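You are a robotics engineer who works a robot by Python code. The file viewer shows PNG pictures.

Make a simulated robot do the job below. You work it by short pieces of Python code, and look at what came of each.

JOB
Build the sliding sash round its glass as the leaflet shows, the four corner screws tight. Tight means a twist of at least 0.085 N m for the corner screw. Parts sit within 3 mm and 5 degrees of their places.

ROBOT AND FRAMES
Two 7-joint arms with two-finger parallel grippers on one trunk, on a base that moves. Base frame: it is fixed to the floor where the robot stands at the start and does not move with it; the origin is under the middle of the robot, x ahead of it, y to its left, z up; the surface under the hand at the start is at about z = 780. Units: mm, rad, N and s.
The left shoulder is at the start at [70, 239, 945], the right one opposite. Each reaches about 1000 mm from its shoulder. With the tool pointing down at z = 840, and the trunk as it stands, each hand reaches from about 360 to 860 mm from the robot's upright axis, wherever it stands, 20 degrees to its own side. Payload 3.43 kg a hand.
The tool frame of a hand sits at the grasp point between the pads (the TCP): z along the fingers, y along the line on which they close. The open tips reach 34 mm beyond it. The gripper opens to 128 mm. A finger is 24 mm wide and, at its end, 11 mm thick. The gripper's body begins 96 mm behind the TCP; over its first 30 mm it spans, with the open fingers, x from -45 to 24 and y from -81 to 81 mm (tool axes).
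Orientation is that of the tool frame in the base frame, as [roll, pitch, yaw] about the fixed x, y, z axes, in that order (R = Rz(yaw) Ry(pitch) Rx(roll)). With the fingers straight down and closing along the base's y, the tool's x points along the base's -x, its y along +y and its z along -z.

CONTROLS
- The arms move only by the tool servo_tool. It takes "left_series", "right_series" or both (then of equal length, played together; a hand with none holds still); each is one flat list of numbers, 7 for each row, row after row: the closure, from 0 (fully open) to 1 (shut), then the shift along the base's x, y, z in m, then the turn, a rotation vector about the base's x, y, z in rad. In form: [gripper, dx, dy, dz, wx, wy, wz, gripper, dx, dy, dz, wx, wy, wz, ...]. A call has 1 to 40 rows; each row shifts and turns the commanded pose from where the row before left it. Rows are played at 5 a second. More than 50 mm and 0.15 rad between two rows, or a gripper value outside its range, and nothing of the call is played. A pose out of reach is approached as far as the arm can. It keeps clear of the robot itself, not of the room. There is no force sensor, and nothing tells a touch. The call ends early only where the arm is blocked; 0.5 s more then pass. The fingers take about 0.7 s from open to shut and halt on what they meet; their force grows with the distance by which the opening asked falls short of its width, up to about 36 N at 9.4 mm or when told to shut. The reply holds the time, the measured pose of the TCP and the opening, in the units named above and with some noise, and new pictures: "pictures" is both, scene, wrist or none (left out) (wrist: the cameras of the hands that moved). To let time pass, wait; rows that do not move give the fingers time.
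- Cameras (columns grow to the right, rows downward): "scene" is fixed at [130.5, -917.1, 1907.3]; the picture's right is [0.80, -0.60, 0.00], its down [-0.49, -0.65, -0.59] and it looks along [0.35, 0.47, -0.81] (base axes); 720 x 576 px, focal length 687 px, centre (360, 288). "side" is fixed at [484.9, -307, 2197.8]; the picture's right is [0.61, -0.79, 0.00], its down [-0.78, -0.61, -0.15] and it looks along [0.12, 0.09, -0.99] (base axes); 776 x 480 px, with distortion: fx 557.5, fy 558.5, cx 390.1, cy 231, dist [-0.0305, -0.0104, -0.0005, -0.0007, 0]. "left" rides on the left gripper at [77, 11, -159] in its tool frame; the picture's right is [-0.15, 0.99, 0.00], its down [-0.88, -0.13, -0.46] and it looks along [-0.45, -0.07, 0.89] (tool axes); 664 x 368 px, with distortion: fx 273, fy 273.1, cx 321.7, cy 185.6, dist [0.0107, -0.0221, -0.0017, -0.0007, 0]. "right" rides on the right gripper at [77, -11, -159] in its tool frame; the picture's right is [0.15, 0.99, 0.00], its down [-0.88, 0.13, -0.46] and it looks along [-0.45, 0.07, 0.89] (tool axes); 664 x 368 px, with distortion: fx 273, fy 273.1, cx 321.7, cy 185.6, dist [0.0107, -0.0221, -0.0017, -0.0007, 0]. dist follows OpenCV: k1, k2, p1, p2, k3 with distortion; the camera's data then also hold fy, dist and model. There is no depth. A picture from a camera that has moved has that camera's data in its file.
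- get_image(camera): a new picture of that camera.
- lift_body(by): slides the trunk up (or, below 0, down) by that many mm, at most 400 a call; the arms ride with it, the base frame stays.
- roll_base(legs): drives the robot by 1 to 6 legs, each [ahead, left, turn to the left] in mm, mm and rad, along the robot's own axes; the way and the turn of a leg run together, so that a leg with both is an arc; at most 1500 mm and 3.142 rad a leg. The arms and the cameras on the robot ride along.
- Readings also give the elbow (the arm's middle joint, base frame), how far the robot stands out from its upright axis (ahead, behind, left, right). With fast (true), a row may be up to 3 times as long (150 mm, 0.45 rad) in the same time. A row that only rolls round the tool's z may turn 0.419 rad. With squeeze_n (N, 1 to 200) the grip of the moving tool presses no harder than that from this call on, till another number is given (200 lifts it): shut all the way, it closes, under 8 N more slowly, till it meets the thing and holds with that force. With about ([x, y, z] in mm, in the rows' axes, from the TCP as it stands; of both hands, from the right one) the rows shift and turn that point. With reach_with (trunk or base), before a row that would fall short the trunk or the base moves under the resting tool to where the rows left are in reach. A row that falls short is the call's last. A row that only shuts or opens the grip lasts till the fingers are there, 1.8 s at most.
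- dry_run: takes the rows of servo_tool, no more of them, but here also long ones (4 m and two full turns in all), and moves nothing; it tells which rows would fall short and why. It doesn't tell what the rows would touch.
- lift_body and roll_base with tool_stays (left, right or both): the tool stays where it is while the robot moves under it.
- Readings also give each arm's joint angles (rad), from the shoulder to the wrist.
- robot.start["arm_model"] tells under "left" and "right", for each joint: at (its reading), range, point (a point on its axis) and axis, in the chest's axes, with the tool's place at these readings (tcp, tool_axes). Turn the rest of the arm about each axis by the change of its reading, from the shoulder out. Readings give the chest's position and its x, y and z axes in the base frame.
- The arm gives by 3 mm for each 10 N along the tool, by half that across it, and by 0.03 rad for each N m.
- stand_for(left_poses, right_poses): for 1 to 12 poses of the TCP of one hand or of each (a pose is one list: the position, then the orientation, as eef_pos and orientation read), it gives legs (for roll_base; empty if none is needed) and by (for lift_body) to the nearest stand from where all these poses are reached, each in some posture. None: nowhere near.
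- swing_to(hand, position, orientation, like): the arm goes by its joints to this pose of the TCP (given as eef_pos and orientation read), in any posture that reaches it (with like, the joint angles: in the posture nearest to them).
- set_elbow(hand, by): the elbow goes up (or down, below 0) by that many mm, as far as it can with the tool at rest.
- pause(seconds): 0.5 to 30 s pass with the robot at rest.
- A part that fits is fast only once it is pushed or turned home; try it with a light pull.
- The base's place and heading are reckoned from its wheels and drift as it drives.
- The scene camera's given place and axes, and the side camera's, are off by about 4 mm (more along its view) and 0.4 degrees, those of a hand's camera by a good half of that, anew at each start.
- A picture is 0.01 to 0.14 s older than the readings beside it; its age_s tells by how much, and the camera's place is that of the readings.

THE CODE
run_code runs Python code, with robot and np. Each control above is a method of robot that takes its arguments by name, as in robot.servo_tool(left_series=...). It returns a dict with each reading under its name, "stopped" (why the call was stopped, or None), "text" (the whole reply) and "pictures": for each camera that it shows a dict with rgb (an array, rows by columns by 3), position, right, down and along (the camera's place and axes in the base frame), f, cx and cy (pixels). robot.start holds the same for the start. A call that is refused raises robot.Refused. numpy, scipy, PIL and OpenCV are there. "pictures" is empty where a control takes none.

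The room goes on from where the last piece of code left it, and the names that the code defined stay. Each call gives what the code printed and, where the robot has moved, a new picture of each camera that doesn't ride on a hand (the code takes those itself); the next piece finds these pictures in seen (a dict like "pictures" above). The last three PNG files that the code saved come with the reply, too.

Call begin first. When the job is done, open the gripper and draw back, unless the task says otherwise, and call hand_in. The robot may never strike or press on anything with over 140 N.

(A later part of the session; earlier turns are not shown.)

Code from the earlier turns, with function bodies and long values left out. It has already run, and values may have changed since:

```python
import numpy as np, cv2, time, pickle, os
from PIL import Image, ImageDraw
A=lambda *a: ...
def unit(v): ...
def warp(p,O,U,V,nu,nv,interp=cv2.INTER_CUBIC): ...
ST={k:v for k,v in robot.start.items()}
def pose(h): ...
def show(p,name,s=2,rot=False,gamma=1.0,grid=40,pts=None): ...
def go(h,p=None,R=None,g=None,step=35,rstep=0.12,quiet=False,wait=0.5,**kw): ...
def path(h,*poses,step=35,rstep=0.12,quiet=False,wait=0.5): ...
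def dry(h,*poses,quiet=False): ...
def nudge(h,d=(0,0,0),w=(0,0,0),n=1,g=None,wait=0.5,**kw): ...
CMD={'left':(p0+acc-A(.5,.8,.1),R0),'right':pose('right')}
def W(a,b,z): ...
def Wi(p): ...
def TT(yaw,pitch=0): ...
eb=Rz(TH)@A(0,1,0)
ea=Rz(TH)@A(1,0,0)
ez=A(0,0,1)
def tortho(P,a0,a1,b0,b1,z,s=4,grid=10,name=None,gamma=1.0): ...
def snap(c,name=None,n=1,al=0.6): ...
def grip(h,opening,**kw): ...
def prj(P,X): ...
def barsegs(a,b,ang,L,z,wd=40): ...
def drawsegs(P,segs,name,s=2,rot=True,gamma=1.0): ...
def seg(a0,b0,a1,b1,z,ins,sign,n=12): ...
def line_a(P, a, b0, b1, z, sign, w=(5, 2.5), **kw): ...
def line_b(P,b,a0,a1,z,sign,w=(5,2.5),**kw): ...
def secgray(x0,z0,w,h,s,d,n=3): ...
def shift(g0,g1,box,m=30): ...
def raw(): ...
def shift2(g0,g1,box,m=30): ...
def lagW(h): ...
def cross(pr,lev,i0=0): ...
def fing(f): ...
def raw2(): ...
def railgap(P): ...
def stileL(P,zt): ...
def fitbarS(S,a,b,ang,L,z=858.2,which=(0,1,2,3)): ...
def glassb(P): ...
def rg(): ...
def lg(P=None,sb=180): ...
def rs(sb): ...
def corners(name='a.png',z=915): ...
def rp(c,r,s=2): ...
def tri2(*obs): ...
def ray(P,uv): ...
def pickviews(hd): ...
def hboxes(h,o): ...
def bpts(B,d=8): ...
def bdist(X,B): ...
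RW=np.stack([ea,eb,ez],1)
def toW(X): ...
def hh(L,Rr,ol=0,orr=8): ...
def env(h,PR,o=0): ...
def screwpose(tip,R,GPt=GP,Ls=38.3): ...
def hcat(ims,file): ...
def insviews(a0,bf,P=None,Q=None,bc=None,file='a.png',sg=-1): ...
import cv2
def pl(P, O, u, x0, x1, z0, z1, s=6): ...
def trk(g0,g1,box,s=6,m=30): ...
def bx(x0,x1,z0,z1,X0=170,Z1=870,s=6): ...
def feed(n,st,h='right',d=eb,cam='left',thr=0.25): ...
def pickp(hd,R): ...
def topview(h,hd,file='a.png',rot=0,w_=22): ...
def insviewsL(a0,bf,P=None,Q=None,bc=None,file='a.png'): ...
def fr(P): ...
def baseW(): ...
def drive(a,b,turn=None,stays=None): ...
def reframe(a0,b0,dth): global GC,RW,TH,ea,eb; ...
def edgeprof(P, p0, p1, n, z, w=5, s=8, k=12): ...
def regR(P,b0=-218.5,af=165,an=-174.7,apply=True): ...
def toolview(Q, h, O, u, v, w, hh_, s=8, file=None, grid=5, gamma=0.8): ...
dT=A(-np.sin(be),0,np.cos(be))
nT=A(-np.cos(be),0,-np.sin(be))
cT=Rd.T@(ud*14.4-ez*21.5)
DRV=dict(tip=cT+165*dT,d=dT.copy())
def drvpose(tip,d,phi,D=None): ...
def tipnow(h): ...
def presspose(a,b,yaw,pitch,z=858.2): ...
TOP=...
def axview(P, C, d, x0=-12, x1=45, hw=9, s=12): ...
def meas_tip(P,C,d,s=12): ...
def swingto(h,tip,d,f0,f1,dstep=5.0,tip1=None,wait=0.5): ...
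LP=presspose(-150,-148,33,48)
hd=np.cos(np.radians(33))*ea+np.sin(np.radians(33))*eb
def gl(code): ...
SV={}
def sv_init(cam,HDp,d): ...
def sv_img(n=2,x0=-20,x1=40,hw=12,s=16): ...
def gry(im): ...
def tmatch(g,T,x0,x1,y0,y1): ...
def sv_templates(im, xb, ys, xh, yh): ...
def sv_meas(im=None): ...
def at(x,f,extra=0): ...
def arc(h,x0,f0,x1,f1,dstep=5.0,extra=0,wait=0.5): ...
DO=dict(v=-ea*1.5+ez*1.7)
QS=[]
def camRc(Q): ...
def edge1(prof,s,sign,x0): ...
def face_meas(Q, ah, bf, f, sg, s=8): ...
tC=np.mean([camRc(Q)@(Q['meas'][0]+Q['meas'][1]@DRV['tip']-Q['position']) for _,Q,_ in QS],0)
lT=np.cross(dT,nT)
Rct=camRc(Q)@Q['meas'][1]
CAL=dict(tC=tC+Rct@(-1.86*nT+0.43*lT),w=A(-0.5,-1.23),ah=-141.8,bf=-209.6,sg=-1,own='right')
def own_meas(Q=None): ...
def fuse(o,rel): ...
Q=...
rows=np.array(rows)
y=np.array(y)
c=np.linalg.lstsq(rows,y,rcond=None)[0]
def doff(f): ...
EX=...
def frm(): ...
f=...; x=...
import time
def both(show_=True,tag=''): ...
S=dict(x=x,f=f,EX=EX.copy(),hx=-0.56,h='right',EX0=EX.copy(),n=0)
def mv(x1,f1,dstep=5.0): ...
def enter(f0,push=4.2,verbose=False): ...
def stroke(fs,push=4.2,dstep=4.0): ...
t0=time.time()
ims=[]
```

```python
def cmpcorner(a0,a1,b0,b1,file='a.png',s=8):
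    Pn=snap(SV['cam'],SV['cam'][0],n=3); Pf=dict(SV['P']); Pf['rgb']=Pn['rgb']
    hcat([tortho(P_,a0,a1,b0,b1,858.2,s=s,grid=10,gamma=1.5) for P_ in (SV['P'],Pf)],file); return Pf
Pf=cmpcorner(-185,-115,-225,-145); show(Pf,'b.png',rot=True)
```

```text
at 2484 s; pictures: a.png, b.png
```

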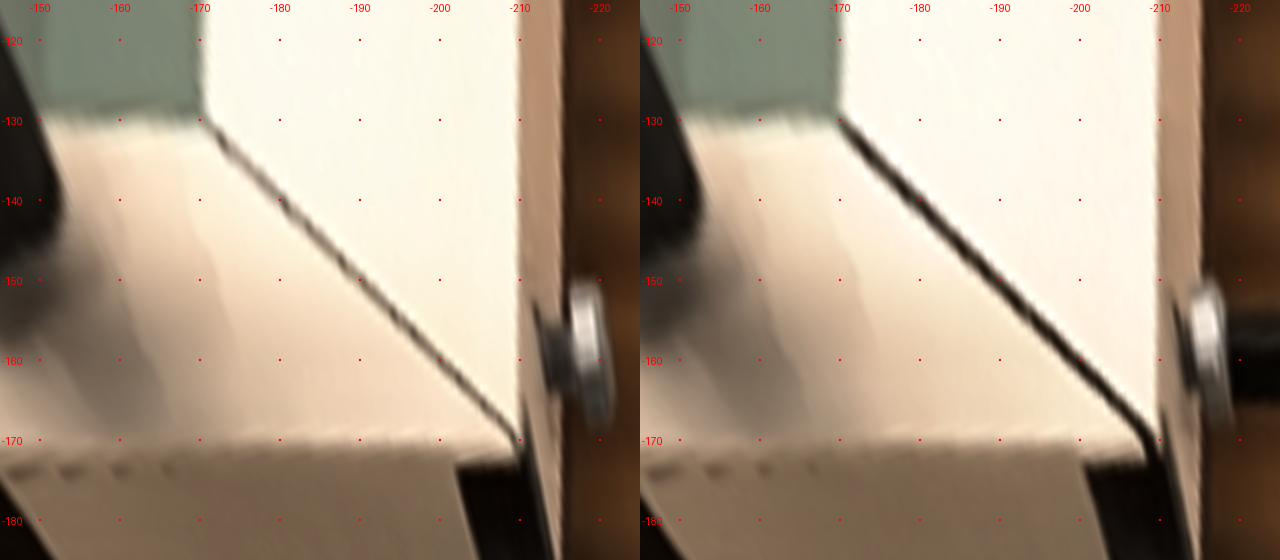

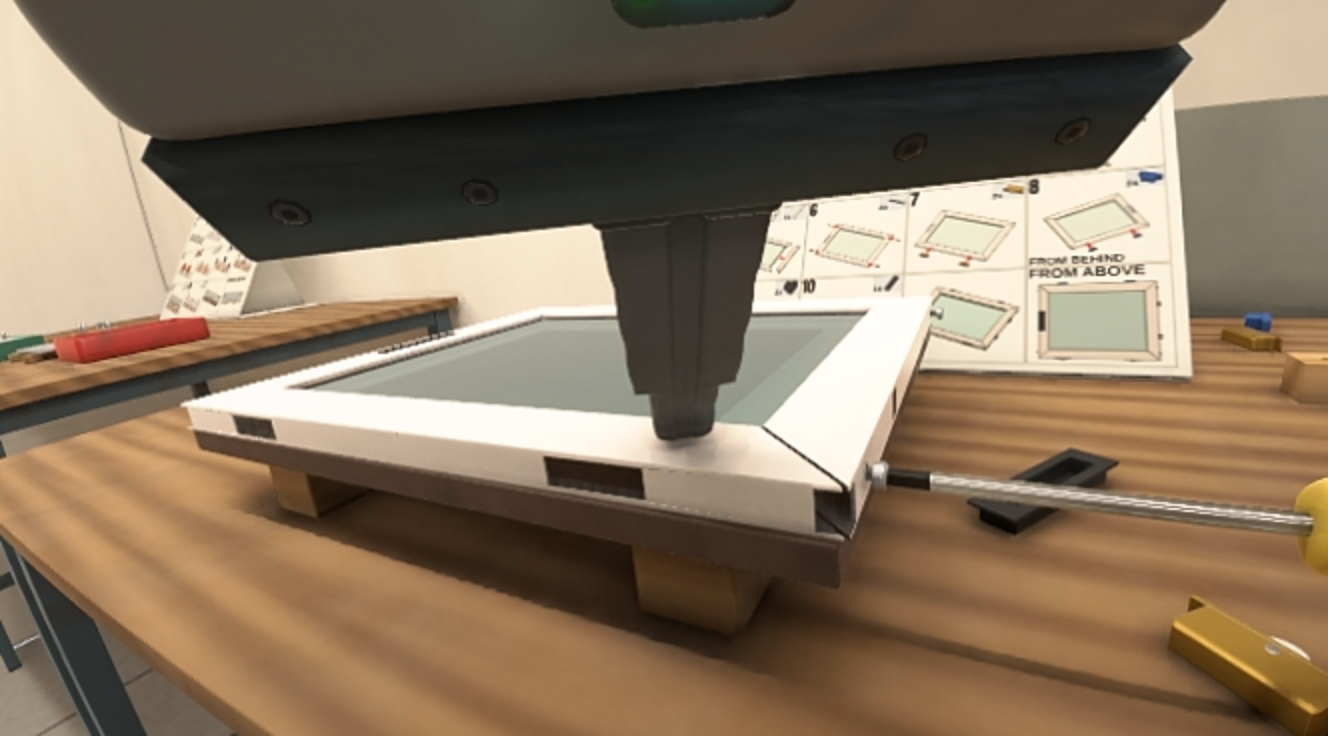

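```python
def sv_img(n=2,x0=-20,x1=40,hw=12,s=16):
    Pn=snap(SV['cam'],SV['cam'][0],n=n); Pf=dict(SV['P']); Pf['rgb']=Pn['rgb']; SV['Pf']=Pf
    im,v=axview(Pf,SV['HD'],SV['d'],x0,x1,hw,s); SV['v']=v; return im
def railx(Pf=None):
    # how far the rail's pocket has moved along the screw's way (mm), from its two upright edges
    Pf=Pf or SV['Pf']; s=10; a_,b0,z0=SV['rail']
    g=warp(Pf,W(a_,b0-8,z0),eb/s,ez/s,16*s,6*s).astype(float).mean(2).mean(0)
    return edge1(g,s,SV['railsign'],b0-8)[0]
SV['rail']=(-168,-201,846); SV['railsign']=1
print(railx(SV['P']),railx(Pf)); SV['rail0']=railx(SV['P'])
def own_meas(Q=None):
    Q=Q or snap(CAL['own'],CAL['own'][0],n=2)
    m,ce,zs=face_meas(Q,CAL['ah'],CAL['bf'],0,CAL['sg']); T=Wi(Q['position']+camRc(Q).T@CAL['tC'])
    return A(T[0]-m[0],T[2]-(m[1]+m[2])/2)+CAL['w']
def both(show_=True,tag='',own=True):
    t,hd_=sv_meas(sv_img(1)); vv=t[1]-hd_[1]-CAL['vb']; fm=frm()
    v=(RW.T@SV['v'])[[0,2]]; o=own_meas() if own else v*vv; e=fuse(o,vv)
    rl=(railx()-SV['rail0'])*np.sign(SV['d']@eb); S['adv']=-hd_[0]-rl
    if show_: print(tag,'own',o.round(1) if own else '','v %.1f'%vv,'depth %.2f'%(t[0]-hd_[0]),'head %.2f'%hd_[0],'gap %.2f'%(hd_[0]-fm[0]),'frame',fm[:2],'rail %.2f'%rl,'adv %.2f'%S['adv'],'q %.2f %.2f'%(t[2],hd_[2]))
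    return e,t[0]-hd_[0],hd_[0],hd_[0]-fm[0]
def enter(f0,push=3.0,verbose=False):
    hx=S['hx']
    mv(hx+1.0,S['f']); S['EX']=S['EX0'].copy(); mv(hx+1.2,f0,dstep=6.8)
    for i in range(5):
        e,dp,hx,gap=both(verbose,'aim')
        if np.hypot(*e)<0.8: break
        S['EX']=S['EX']-0.8*(ea*e[0]+ez*e[1]); mv(S['x']+(0.5 if i%2 else -0.5)+(1.5 if dp<0.5 else 0),f0)
    else: print('aim failed',e); return False
    S['EX0']=0.7*S['EX0']+0.3*S['EX']
    mv(hx-push,f0); e,dp,hx,gap=both(True,'%d in %d (%d)'%(S['n'],f0,i),own=False); S['hx']=hx
    return dp<-0.8
def stroke(fs,push=4.2,dstep=4.5,own=False):
    out=[]
    for f1 in fs:
        mv(S['hx']-push,f1,dstep=dstep); e,dp,hx,gap=both(True,'%d turn %d'%(S['n'],f1),own=own); out.append((dp,gap)); S['hx']=0.5*(S['hx']+hx)
        if dp>-1.0: print('tip out'); return out,False
    S['n']+=1; return out,True
both(); mv(S['hx']+1.0,S['f']); both()
nudge('left',-ez*2.0+hd*0.6); print(lagW('left')); both()
t0=time.time()
for f0 in (-52,-60,-47):
    if not enter(f0): break
    o,ok=stroke((-25,50))
    if not ok: break
print(time.time()-t0)
Image.fromarray(SV['last']).save('a.png')
```

```text
-200.33991615484857 -199.0099563169228
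 own [0.8 0.9] v -0.3 depth -3.35 head -2.56 gap -2.50 frame [-0.06 -0.25] rail 1.33 adv 1.23 q 0.97 0.88
 own [-0.1 -0.6] v -2.1 depth 0.71 head -2.00 gap -2.56 frame [ 0.56 -0.19] rail 0.78 adv 1.22 q 0.97 0.87
[-0.1  0.3 -7. ]
 own [-0.4 -0.6] v -2.0 depth 1.15 head -2.00 gap -2.56 frame [ 0.56 -0.5 ] rail 0.92 adv 1.08 q 0.96 0.88
3 in -52 (1) own  v -0.5 depth -0.35 head -2.50 gap -2.56 frame [ 0.06 -0.5 ] rail 1.36 adv 1.14 q 0.96 0.88
20.1825008392334
at 2494 s; pictures: scene, side, a.png
```

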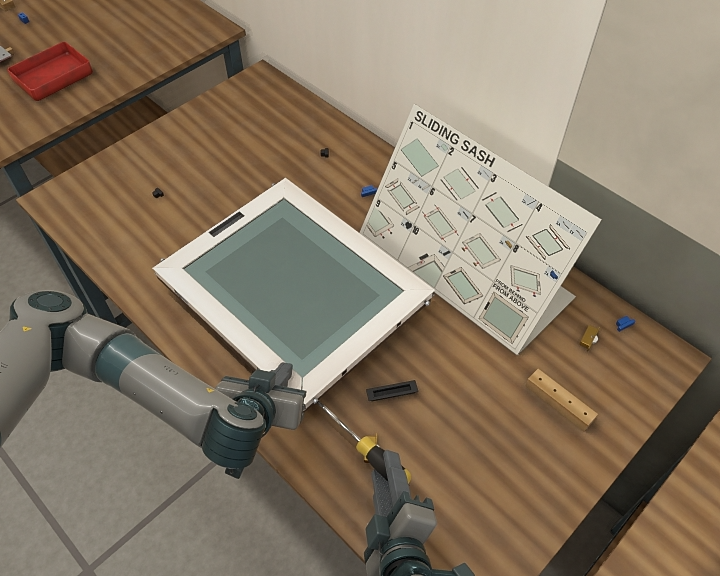

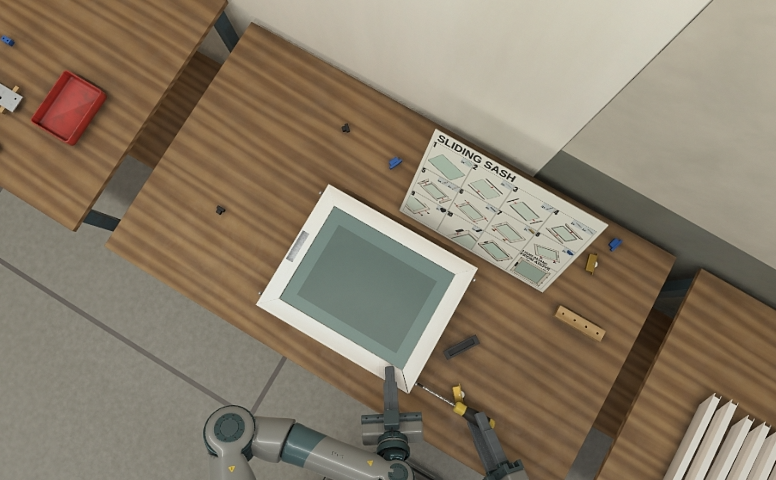

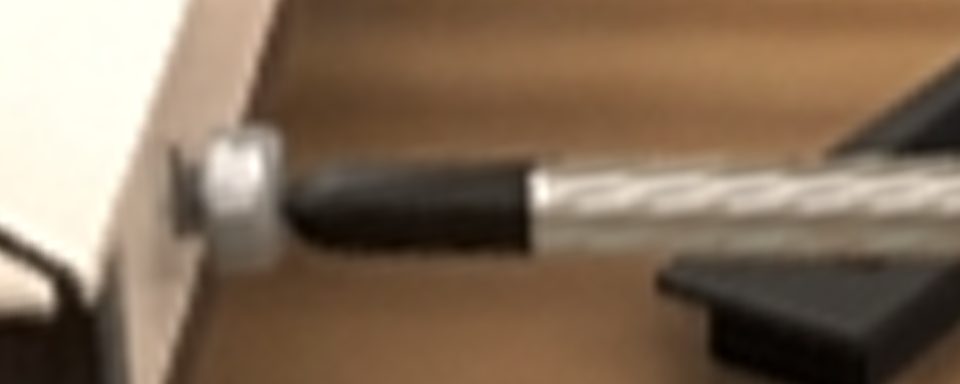

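```python
mv(S['hx']+2.5,S['f'])
Q=snap('right','r',n=2); toolview(Q,'right',cT,(0,-1,0),nT,40,50,s=8,file='b.png')
def recalib(gain=1.0,verbose=True):
    t,hd_=sv_meas(sv_img(2)); vv=t[1]-hd_[1]-CAL['vb']; o=own_meas(); v=(RW.T@SV['v'])[[0,2]]
    R=CMD[S['h']][1]; up=(RW.T@(R@nT))[[0,2]]; k=up@v
    if abs(k)<0.6: return 0
    dn=gain*(vv-o@v)/k; CAL['tC']=CAL['tC']+Rct@nT*dn; CAL['dn']=CAL.get('dn',0)+dn; S['pend']=S.get('pend',0)+dn
    if verbose: print('   recal %.2f total %.2f t %.0f'%(dn,CAL['dn'],ST['t']))
    return dn
def apply_pend():
    DRV['tip']=DRV['tip']+nT*S.get('pend',0); DRV['d']=unit(DRV['tip']-cT); S['pend']=0
mv(S['x'],30,dstep=6.8); recalib(); apply_pend(); mv(S['x']+0.5,40); both(); recalib(0.5); apply_pend()
print(RW.T@S['EX0'],RW.T@S['EX'])
```

```text
recal -2.04 total -2.04 t 2499
 own [0.7 0.5] v 0.4 depth 3.46 head -1.94 gap -2.56 frame [ 0.62 -0.56] rail 0.87 adv 1.07 q 0.96 0.88
   recal -0.24 total -2.27 t 2500
[-0.837 -0.    -0.064] [-0.582 -0.    -0.846]
at 2500 s; pictures: scene, side, b.png
```

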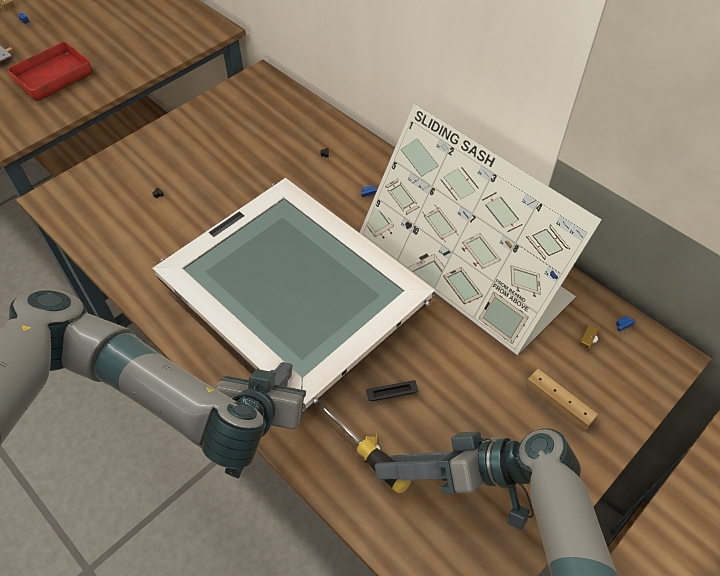

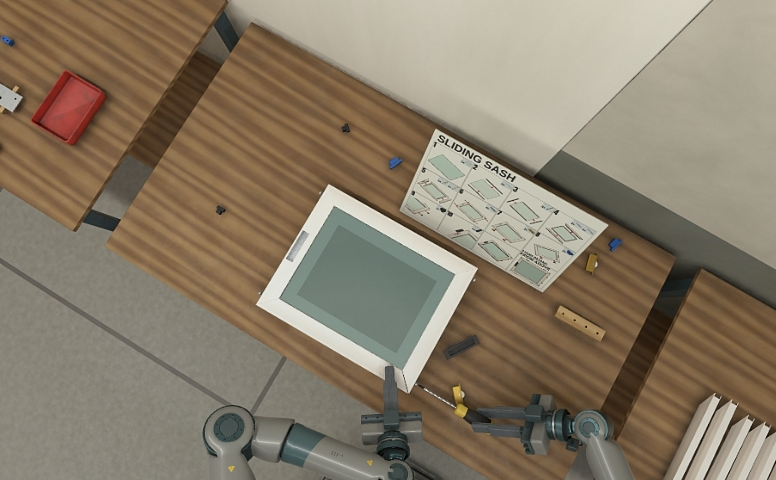

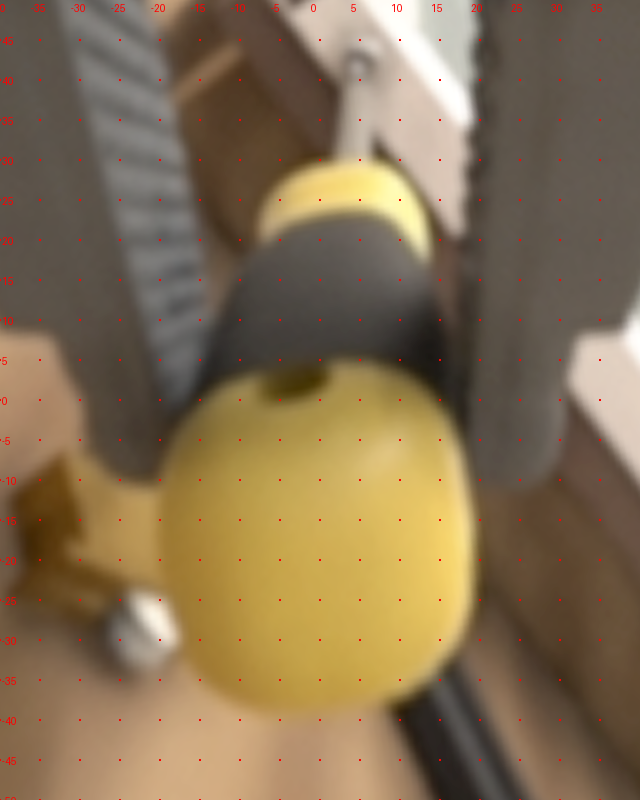

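```python
def drvfeat(Q):
    im=cv2.resize(Q['rgb'],None,fx=4,fy=4,interpolation=cv2.INTER_CUBIC).astype(float)
    Y=(im[...,0]+im[...,1])/2-im[...,2]; Y=Y/(im.mean(2)+20)
    col=Y[:,4*318:4*326].mean(1); col2=Y[:,4*312:4*318].mean(1)
    e1=edge1(col[4*100:4*125],4,1,100)[0]; e2=edge1(col[4*150:4*172],4,-1,150)[0]; e3=edge1(col2[4*176:4*190],4,1,176)[0]; e4=edge1(col2[4*189:4*203],4,-1,189)[0]
    return np.round([e1,e2,e3,e4],2)
print('t2300',drvfeat(TOP['Q']))
for f_,Q_,rel in QS: print(f_,drvfeat(Q_))
Q=snap('right','r',n=2); print('now',drvfeat(Q))
hcat([Image.fromarray(Q_['rgb'][95:225,280:370]).resize((450,650),Image.BICUBIC).rotate(180) for Q_ in (TOP['Q'],QS[1][1],Q)],'a.png');
```

```text
t2300 [114.09 164.14 187.11 197.66]
42 [113.69 163.19 186.   196.31]
0 [112.91 163.06 185.72 196.55]
-30 [113.33 162.78 185.73 196.89]
-58 [110.63 163.16 185.71 192.99]
-68 [111.49 163.28 185.8  193.24]
-45 [113.26 162.93 185.85 196.96]
-15 [113.04 162.83 185.71 197.21]
15 [113.3  162.53 185.3  196.93]
35 [113.18 162.61 185.43 196.06]
58 [113.42 163.26 185.52 193.43]
25 [113.19 162.43 185.16 196.32]
-5 [109.94 162.51 185.05 196.92]
-40 [113.13 162.52 185.22 195.82]
-66 [111.19 162.83 185.27 192.94]
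now [111.06 160.73 183.41 194.04]
at 2500 s; pictures: a.png
```

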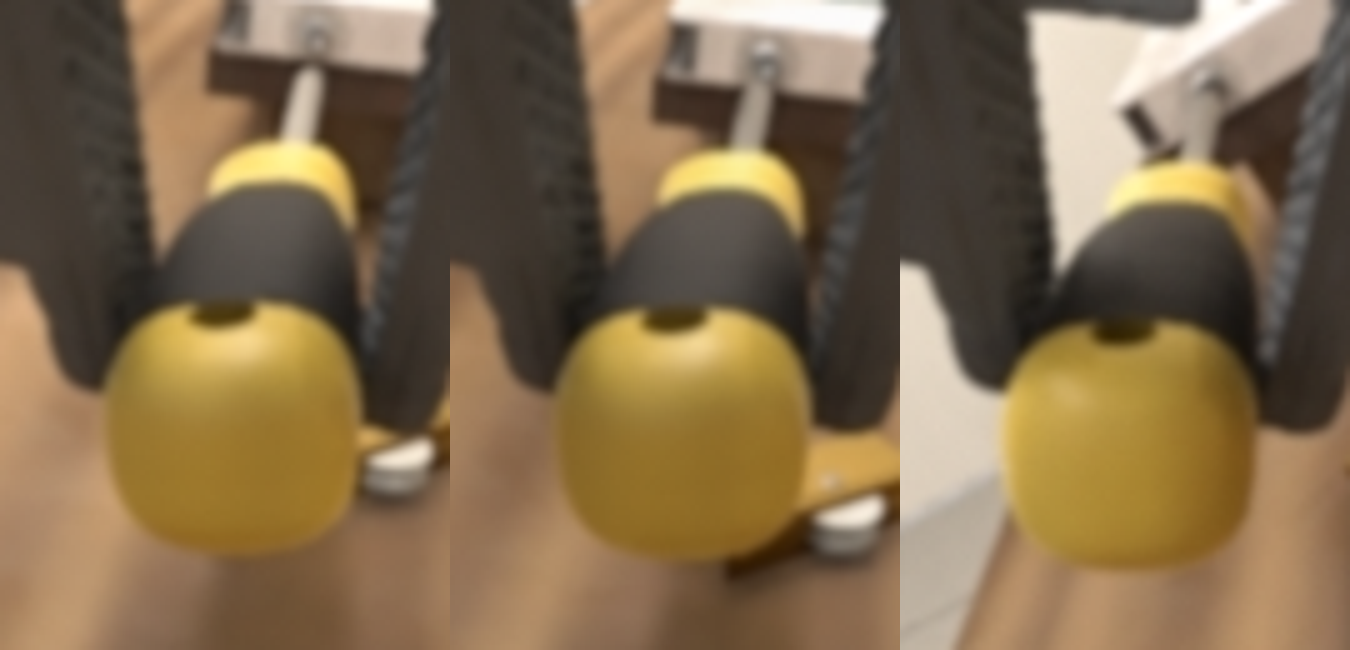

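```python
mv(25,0,dstep=6.8)
go('left',LP[0]+ez*8,LP[1],step=4); go('left',LP[0]+ez*70,LP[1])
TH0=W(-120,-300,900)
qR=drvpose(TH0,eb,0); go('right',*qR); nudge('right',ez*2); nudge('right',-ez*2)
RL=TT(-90,30); qL=(TH0-eb*72-RL@A(0,0,12),RL)
grip('left',45,squeeze_n=200)
wp=[(W(-150,-230,1000),TT(-30,35)),(qL[0]+ez*70,RL)]
for q in wp+[qL]: print(hh(q,qR,45,33),env('left',q,45))
if dry('left',*wp,qL):
    path('left',*wp); nudge('left',-ez*3)
    P=snap('left','l',n=2); show(P,'b.png',rot=True)
    tortho(P,-145,-95,-440,-285,900,s=8,grid=5,name='a.png')
```

```text
left at [ 355.8 -400.8  897.6] cmd-meas [ 0.5 -1.4 -1.6] [ 0.  -0.   0.2] open 0.2
 left at [ 355.8 -401.2  958.7] cmd-meas [ 0.5 -1.  -0.7] [ 0.1 -0.1  0.2] open 0.2
 right at [ 443.5 -719.4  919.5] cmd-meas [-2.1 -0.1  0.6] [-0.4  0.3  0.2] open 32.4
left opening 45.0
191.4 {'table': 185, 'sash': 107, 'block': 382, 'leaf': 370}
77.1 {'table': 165, 'sash': 182, 'block': 288, 'leaf': 334}
59.3 {'table': 95, 'sash': 121, 'block': 263, 'leaf': 298}
7 rows: every row is in reach
 left at [ 427.7 -605.5  979.7] cmd-meas [-1.1  1.6  0.7] [ 0.1 -0.1 -0. ] open 45.0
at 2519 s; pictures: scene, side, b.png, a.png
```

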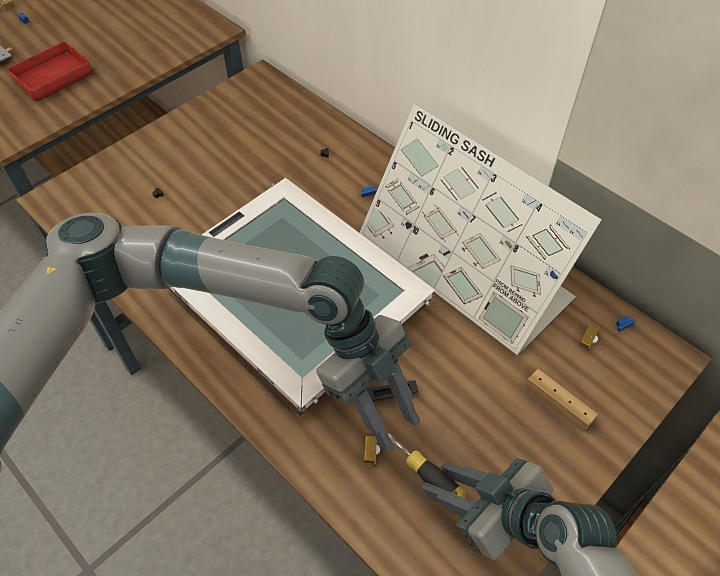

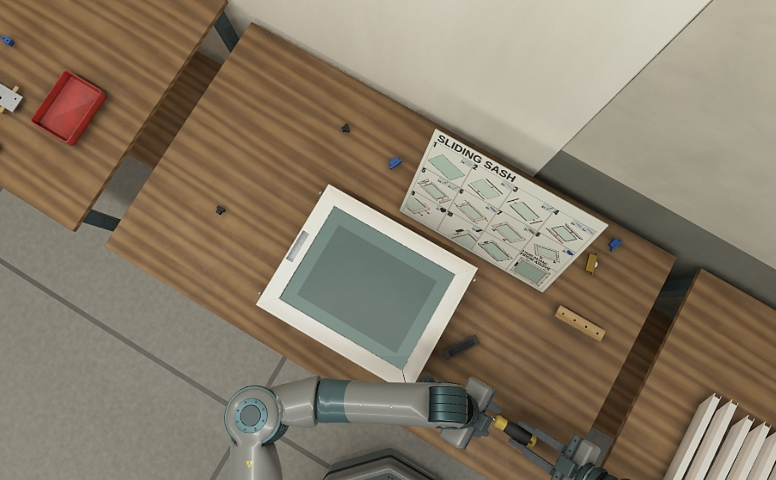

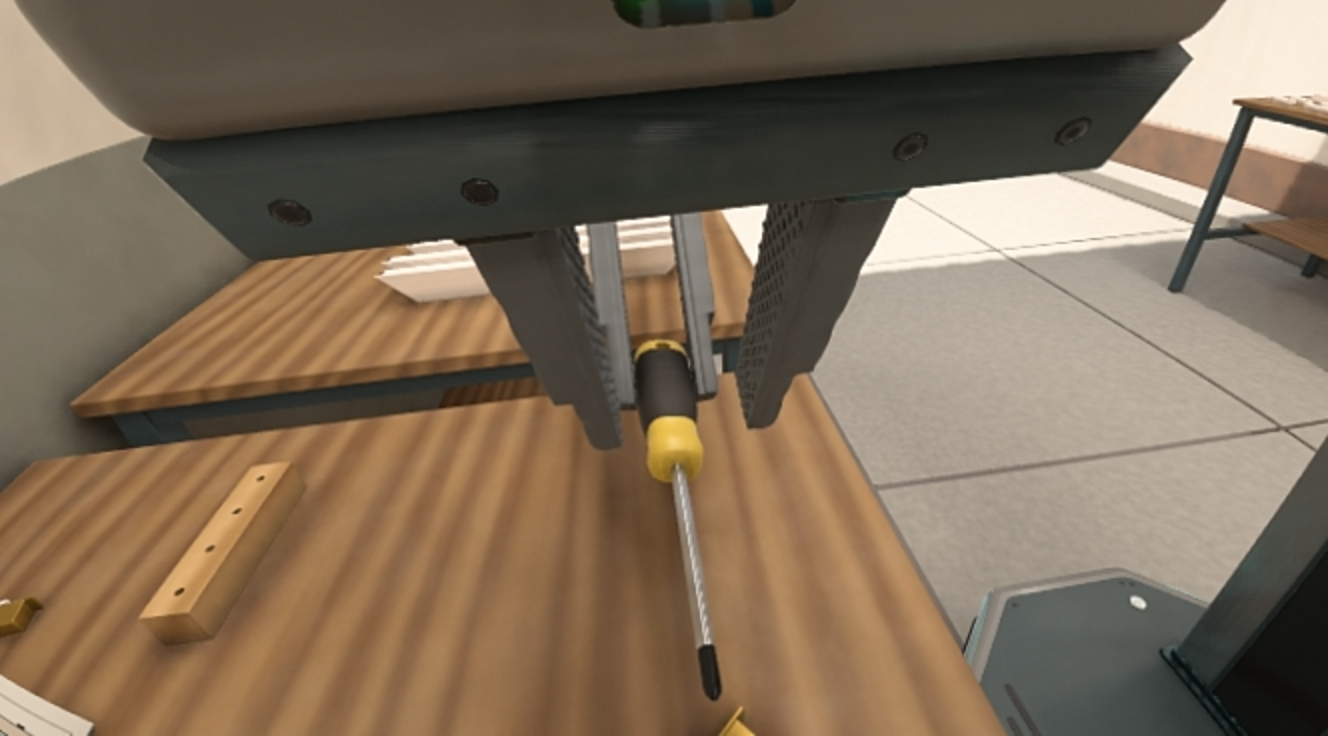

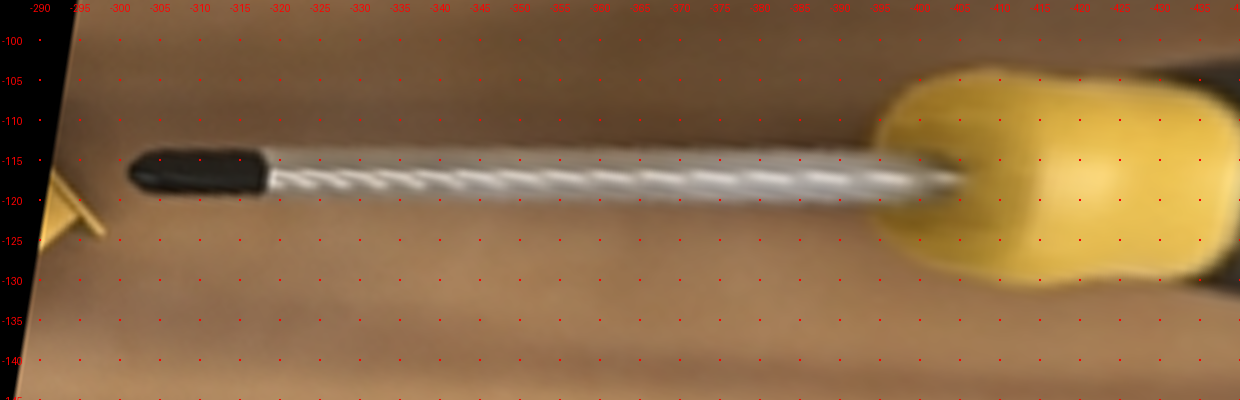

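```python
go('left',qL[0]+ea*2.8+ez*4,RL,step=15); nudge('left',-ez*4); grip('left',18)
P=snap('left','l',n=2)
toolview(P,'left',(0,0,12),(0,-1,0),RL.T@(-eb),20,45,s=9,file='a.png',grid=2); show(P,'b.png',rot=True)
```

```text
left at [ 428.7 -604.1  913.2] cmd-meas [0.6 0.6 1.2] [ 0.1 -0.1 -0. ] open 45.0
left opening 18.2
at 2523 s; pictures: scene, side, a.png, b.png
```

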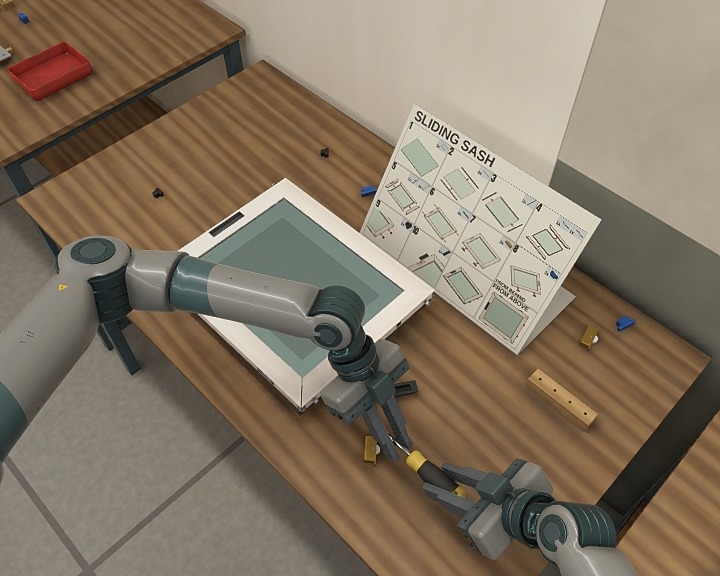

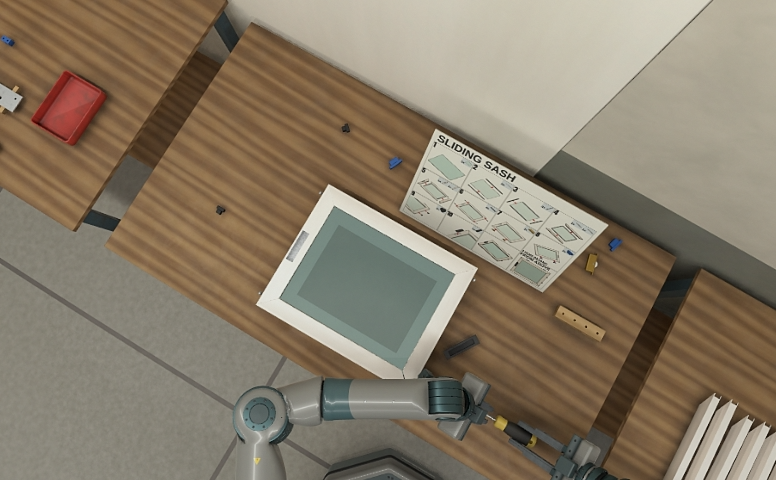

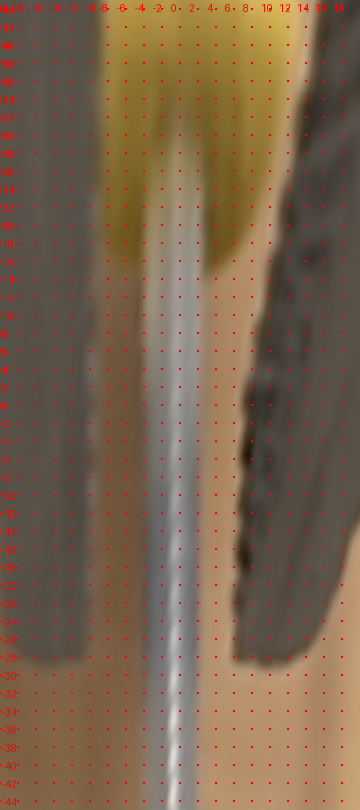

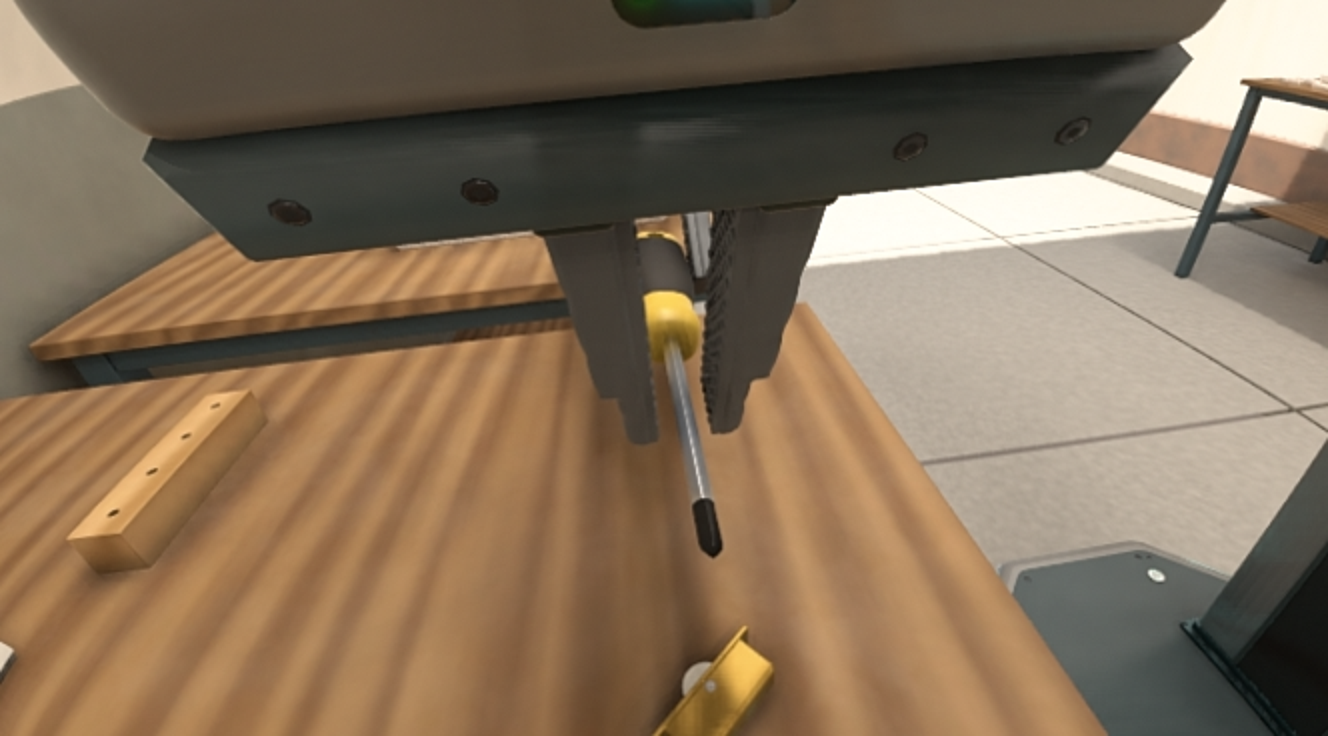

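```python
grip('left',9); grip('left',0,squeeze_n=200); print(lagW('left'),lagW('right'))
assert 3.5<ST['left_opening']<7.5
grip('right',44)
P=snap('left','l',n=1); 
be=np.radians(47); dT=A(-np.sin(be),0,np.cos(be)); nT=A(-np.cos(be),0,-np.sin(be)); cT=A(0,0,12); lT=np.cross(dT,nT)
DRV=dict(tip=cT+155*dT,d=dT.copy())
q2=drvpose(TH0-ez*1.5,eb,0); print(Wi(q2[0]),Wi(qR[0]),hh(CMD['left'],q2,6,44))
go('right',*q2,step=4)
Q=snap('right','r',n=2); toolview(Q,'right',cT,(0,-1,0),nT,40,50,s=8,file='a.png'); show(snap('left','l',n=1),'b.png',rot=True)
```

```text
left opening 8.8
left opening 5.2
[1.  0.7 0.9] [-1.5  0.1  0.3]
right opening 44.1
[-120.    -463.184  907.276] [-119.967 -482.574  920.144] 38.4
 right at [ 439.5 -700.2  907.7] cmd-meas [-0.6 -0.  -0.4] [-0.1  0.1  0.2] open 44.1
at 2531 s; pictures: scene, side, a.png, b.png
```

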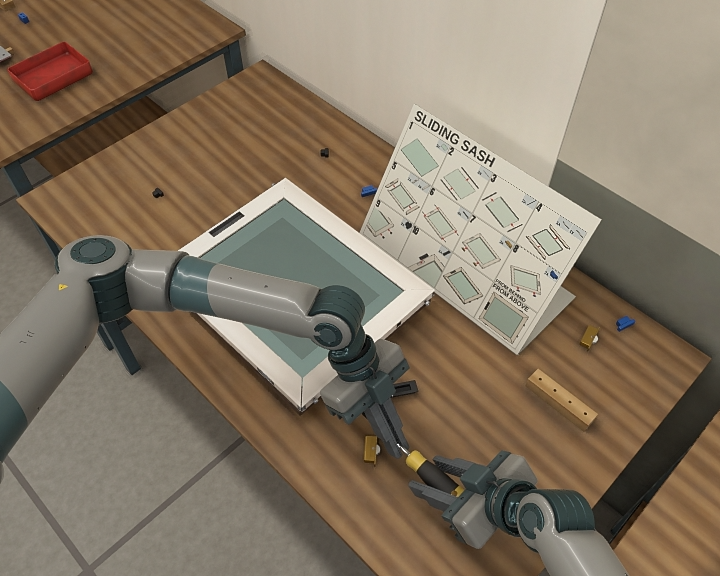

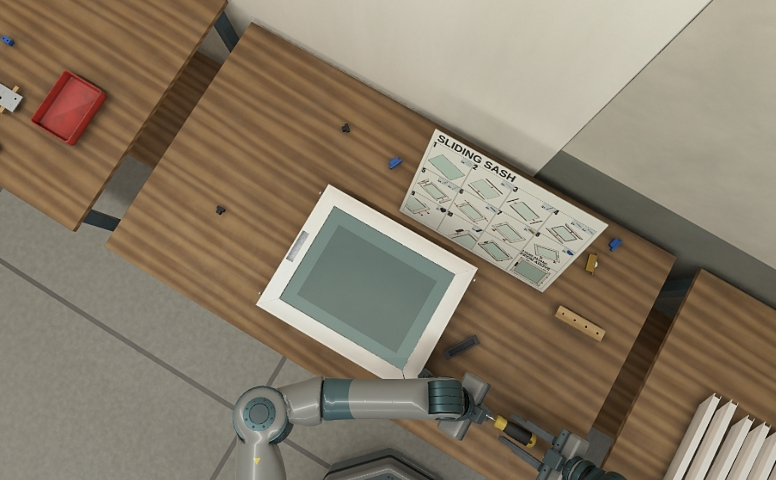

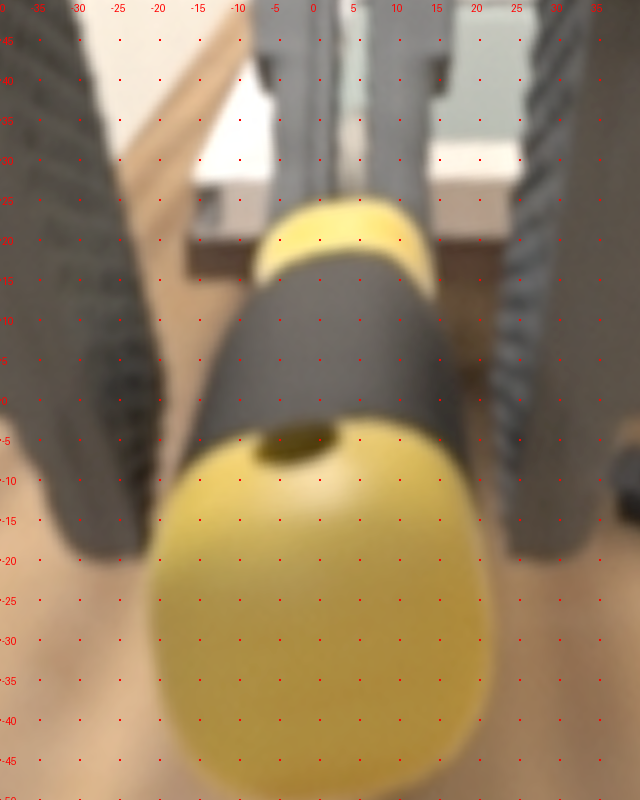

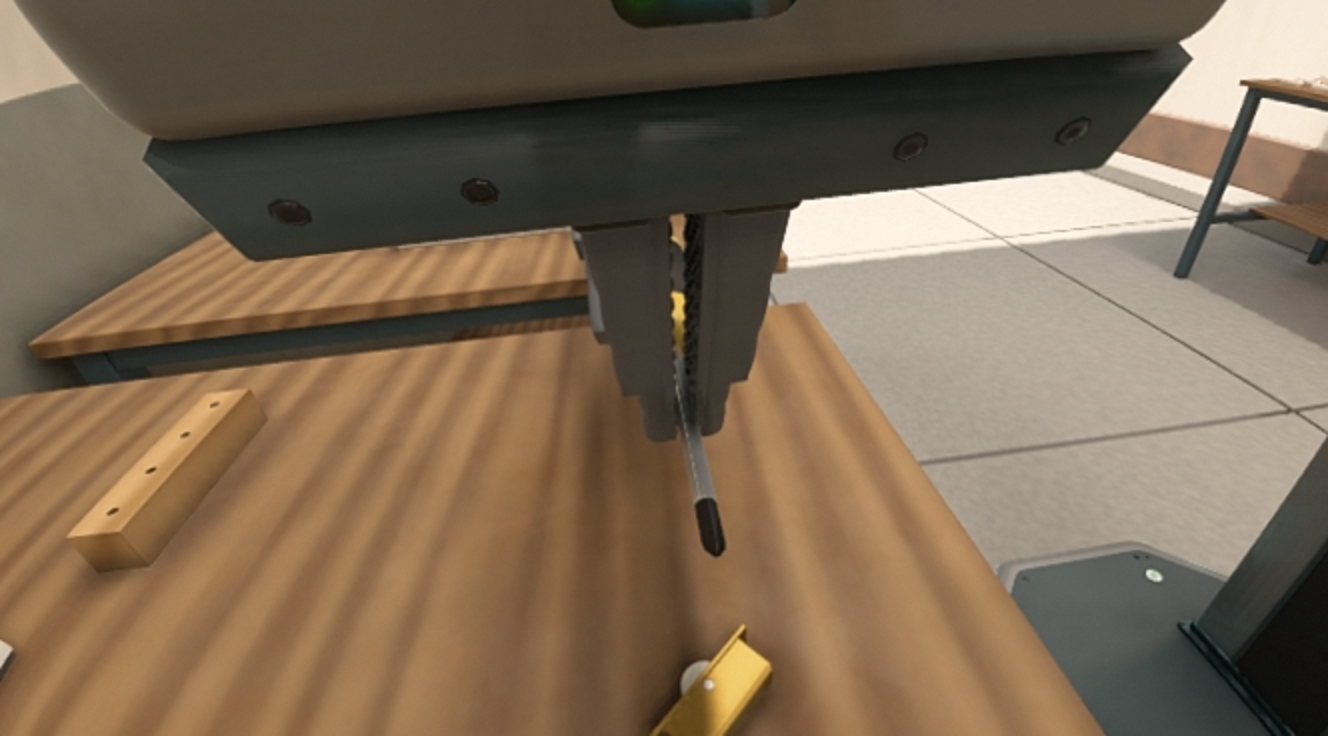

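```python
grip('right',36); grip('right',0,squeeze_n=200); print(lagW('left'),lagW('right'))
assert ST['right_opening']>25
grip('left',45)
go('left',CMD['left'][0]+ez*70,None,step=15)
Q=snap('right','r',n=2); toolview(Q,'right',cT,(0,-1,0),nT,40,50,s=8,file='a.png'); QG=[(ST['t'],Q)]
grip('left',0)
LP=presspose(-150,-148,33,48)
wp=[(W(-150,-230,1000),TT(-30,35)),(W(-155,-180,950),TT(20,42)),(LP[0]+ez*30,LP[1])]
if dry('left',*wp): path('left',*wp); go('left',LP[0]+ez*6,LP[1],step=6)
Q=snap('right','r',n=2); QG.append((ST['t'],Q))
hcat([Image.fromarray(Q_['rgb'][80:225,280:370]).resize((450,725),Image.BICUBIC).rotate(180) for t_,Q_ in QG],'b.png');
```

```text
right opening 36.2
right opening 31.9
[1.1 1.6 0.6] [-0.8  1.4  0.5]
left opening 45.0
 left at [ 430.1 -604.4  979.9] cmd-meas [-0.8  0.9  0.5] [0.2 0.1 0.1] open 45.0
left opening 0.3
7 rows: every row is in reach
 left at [ 357.5 -403.8  917.1] cmd-meas [-1.2  1.6  0.9] [-0.2  0.1 -0.1] open 0.3
 left at [ 356.8 -403.   894. ] cmd-meas [-0.5  0.8 -0. ] [-0.2  0.1 -0.1] open 0.3
at 2546 s; pictures: scene, side, a.png, b.png
```

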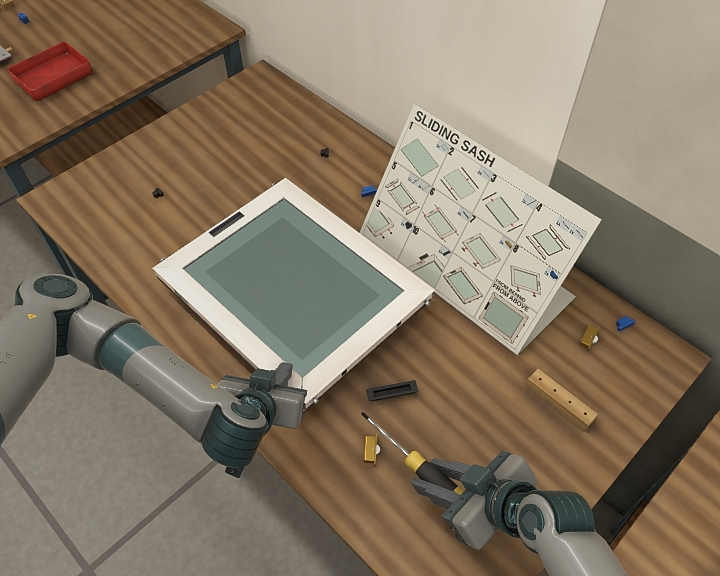

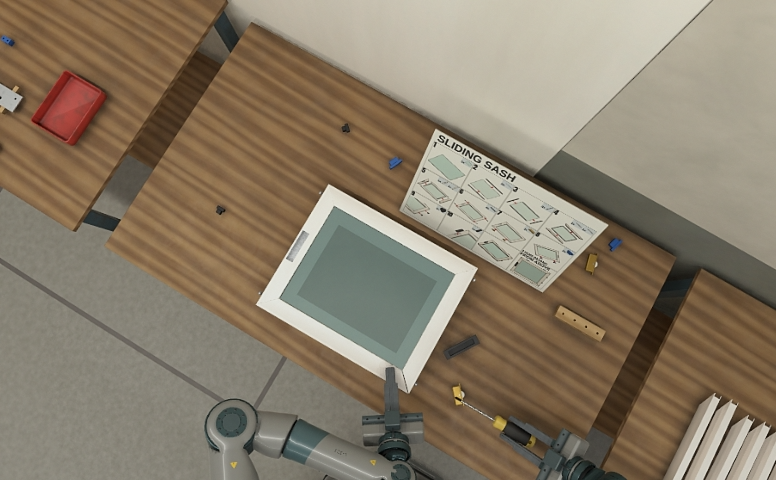

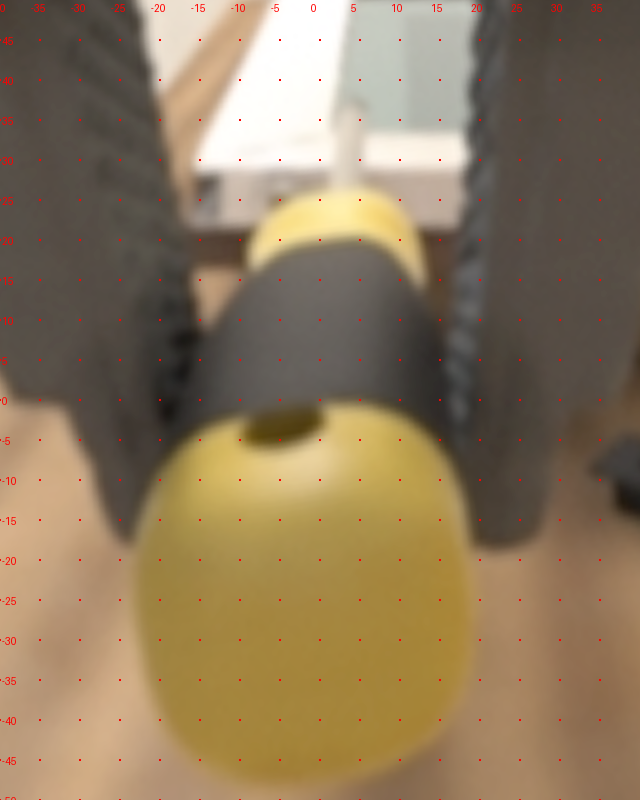

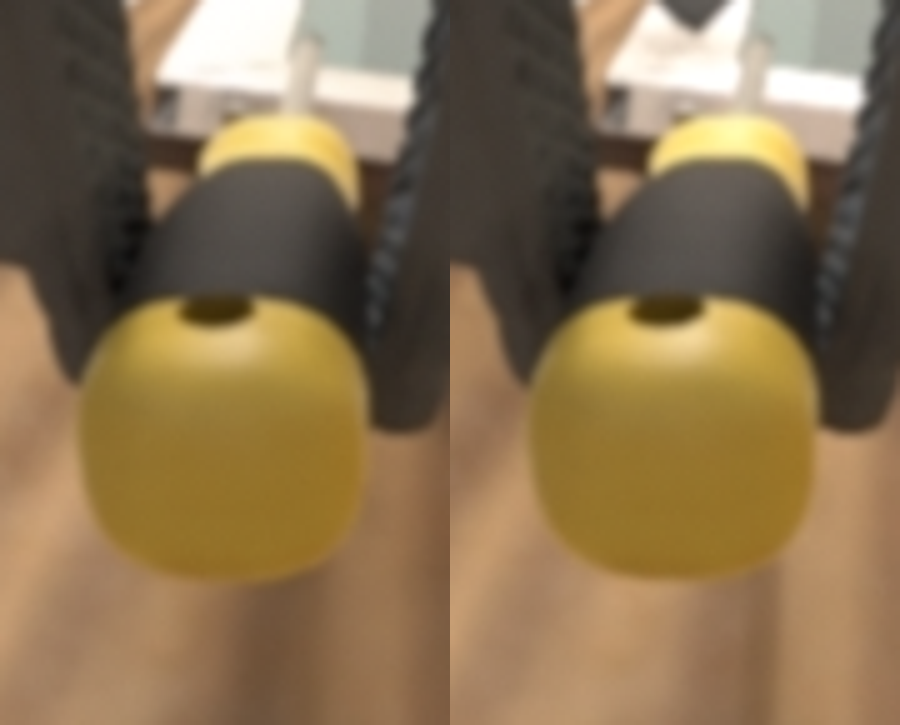

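```python
go('left',LP[0]+ez*1.5,LP[1],step=3)
for k in range(3): nudge('left',-ez*2.5+hd*(0.9 if k else 0.2))
print(Wi(pose('left')[0]).round(1),lagW('left'))
DO['v']=-ea*1.2+ez*1.0
go('right',*at(30,0)); go('right',*at(12,0),step=5); go('right',*at(9,0),step=5)
HDold=SV['HD'].copy(); P=snap('left','l',n=4)
im,v=axview(P,HDold,eb,-20,100,12,11); 
Image.fromarray(im).save('a.png'); print(Wi(tipnow('right')))
print('rail',railx(P),SV['rail0'])
```

```text
left at [ 355.5 -404.8  889.1] cmd-meas [0.8 2.6 0.4] [-0.2  0.2 -0.1] open 0.3
[-161.8 -158.3  890.1] [-0.5  2.3 -8.1]
 right at [ 411.7 -651.3  856.9] cmd-meas [-1.1 -0.8  1.9] [-0.3  0.2  0. ] open 31.9
 right at [ 408.5 -634.3  857.7] cmd-meas [-0.2  0.1  1.1] [-0.3  0.2  0. ] open 31.9
 right at [ 408.4 -630.5  858.3] cmd-meas [-0.5 -0.7  0.5] [-0.3  0.2  0. ] open 31.9
[-141.265 -226.894  850.261]
rail -199.23158550051673 -200.33991615484857
at 2554 s; pictures: scene, side, a.png
```

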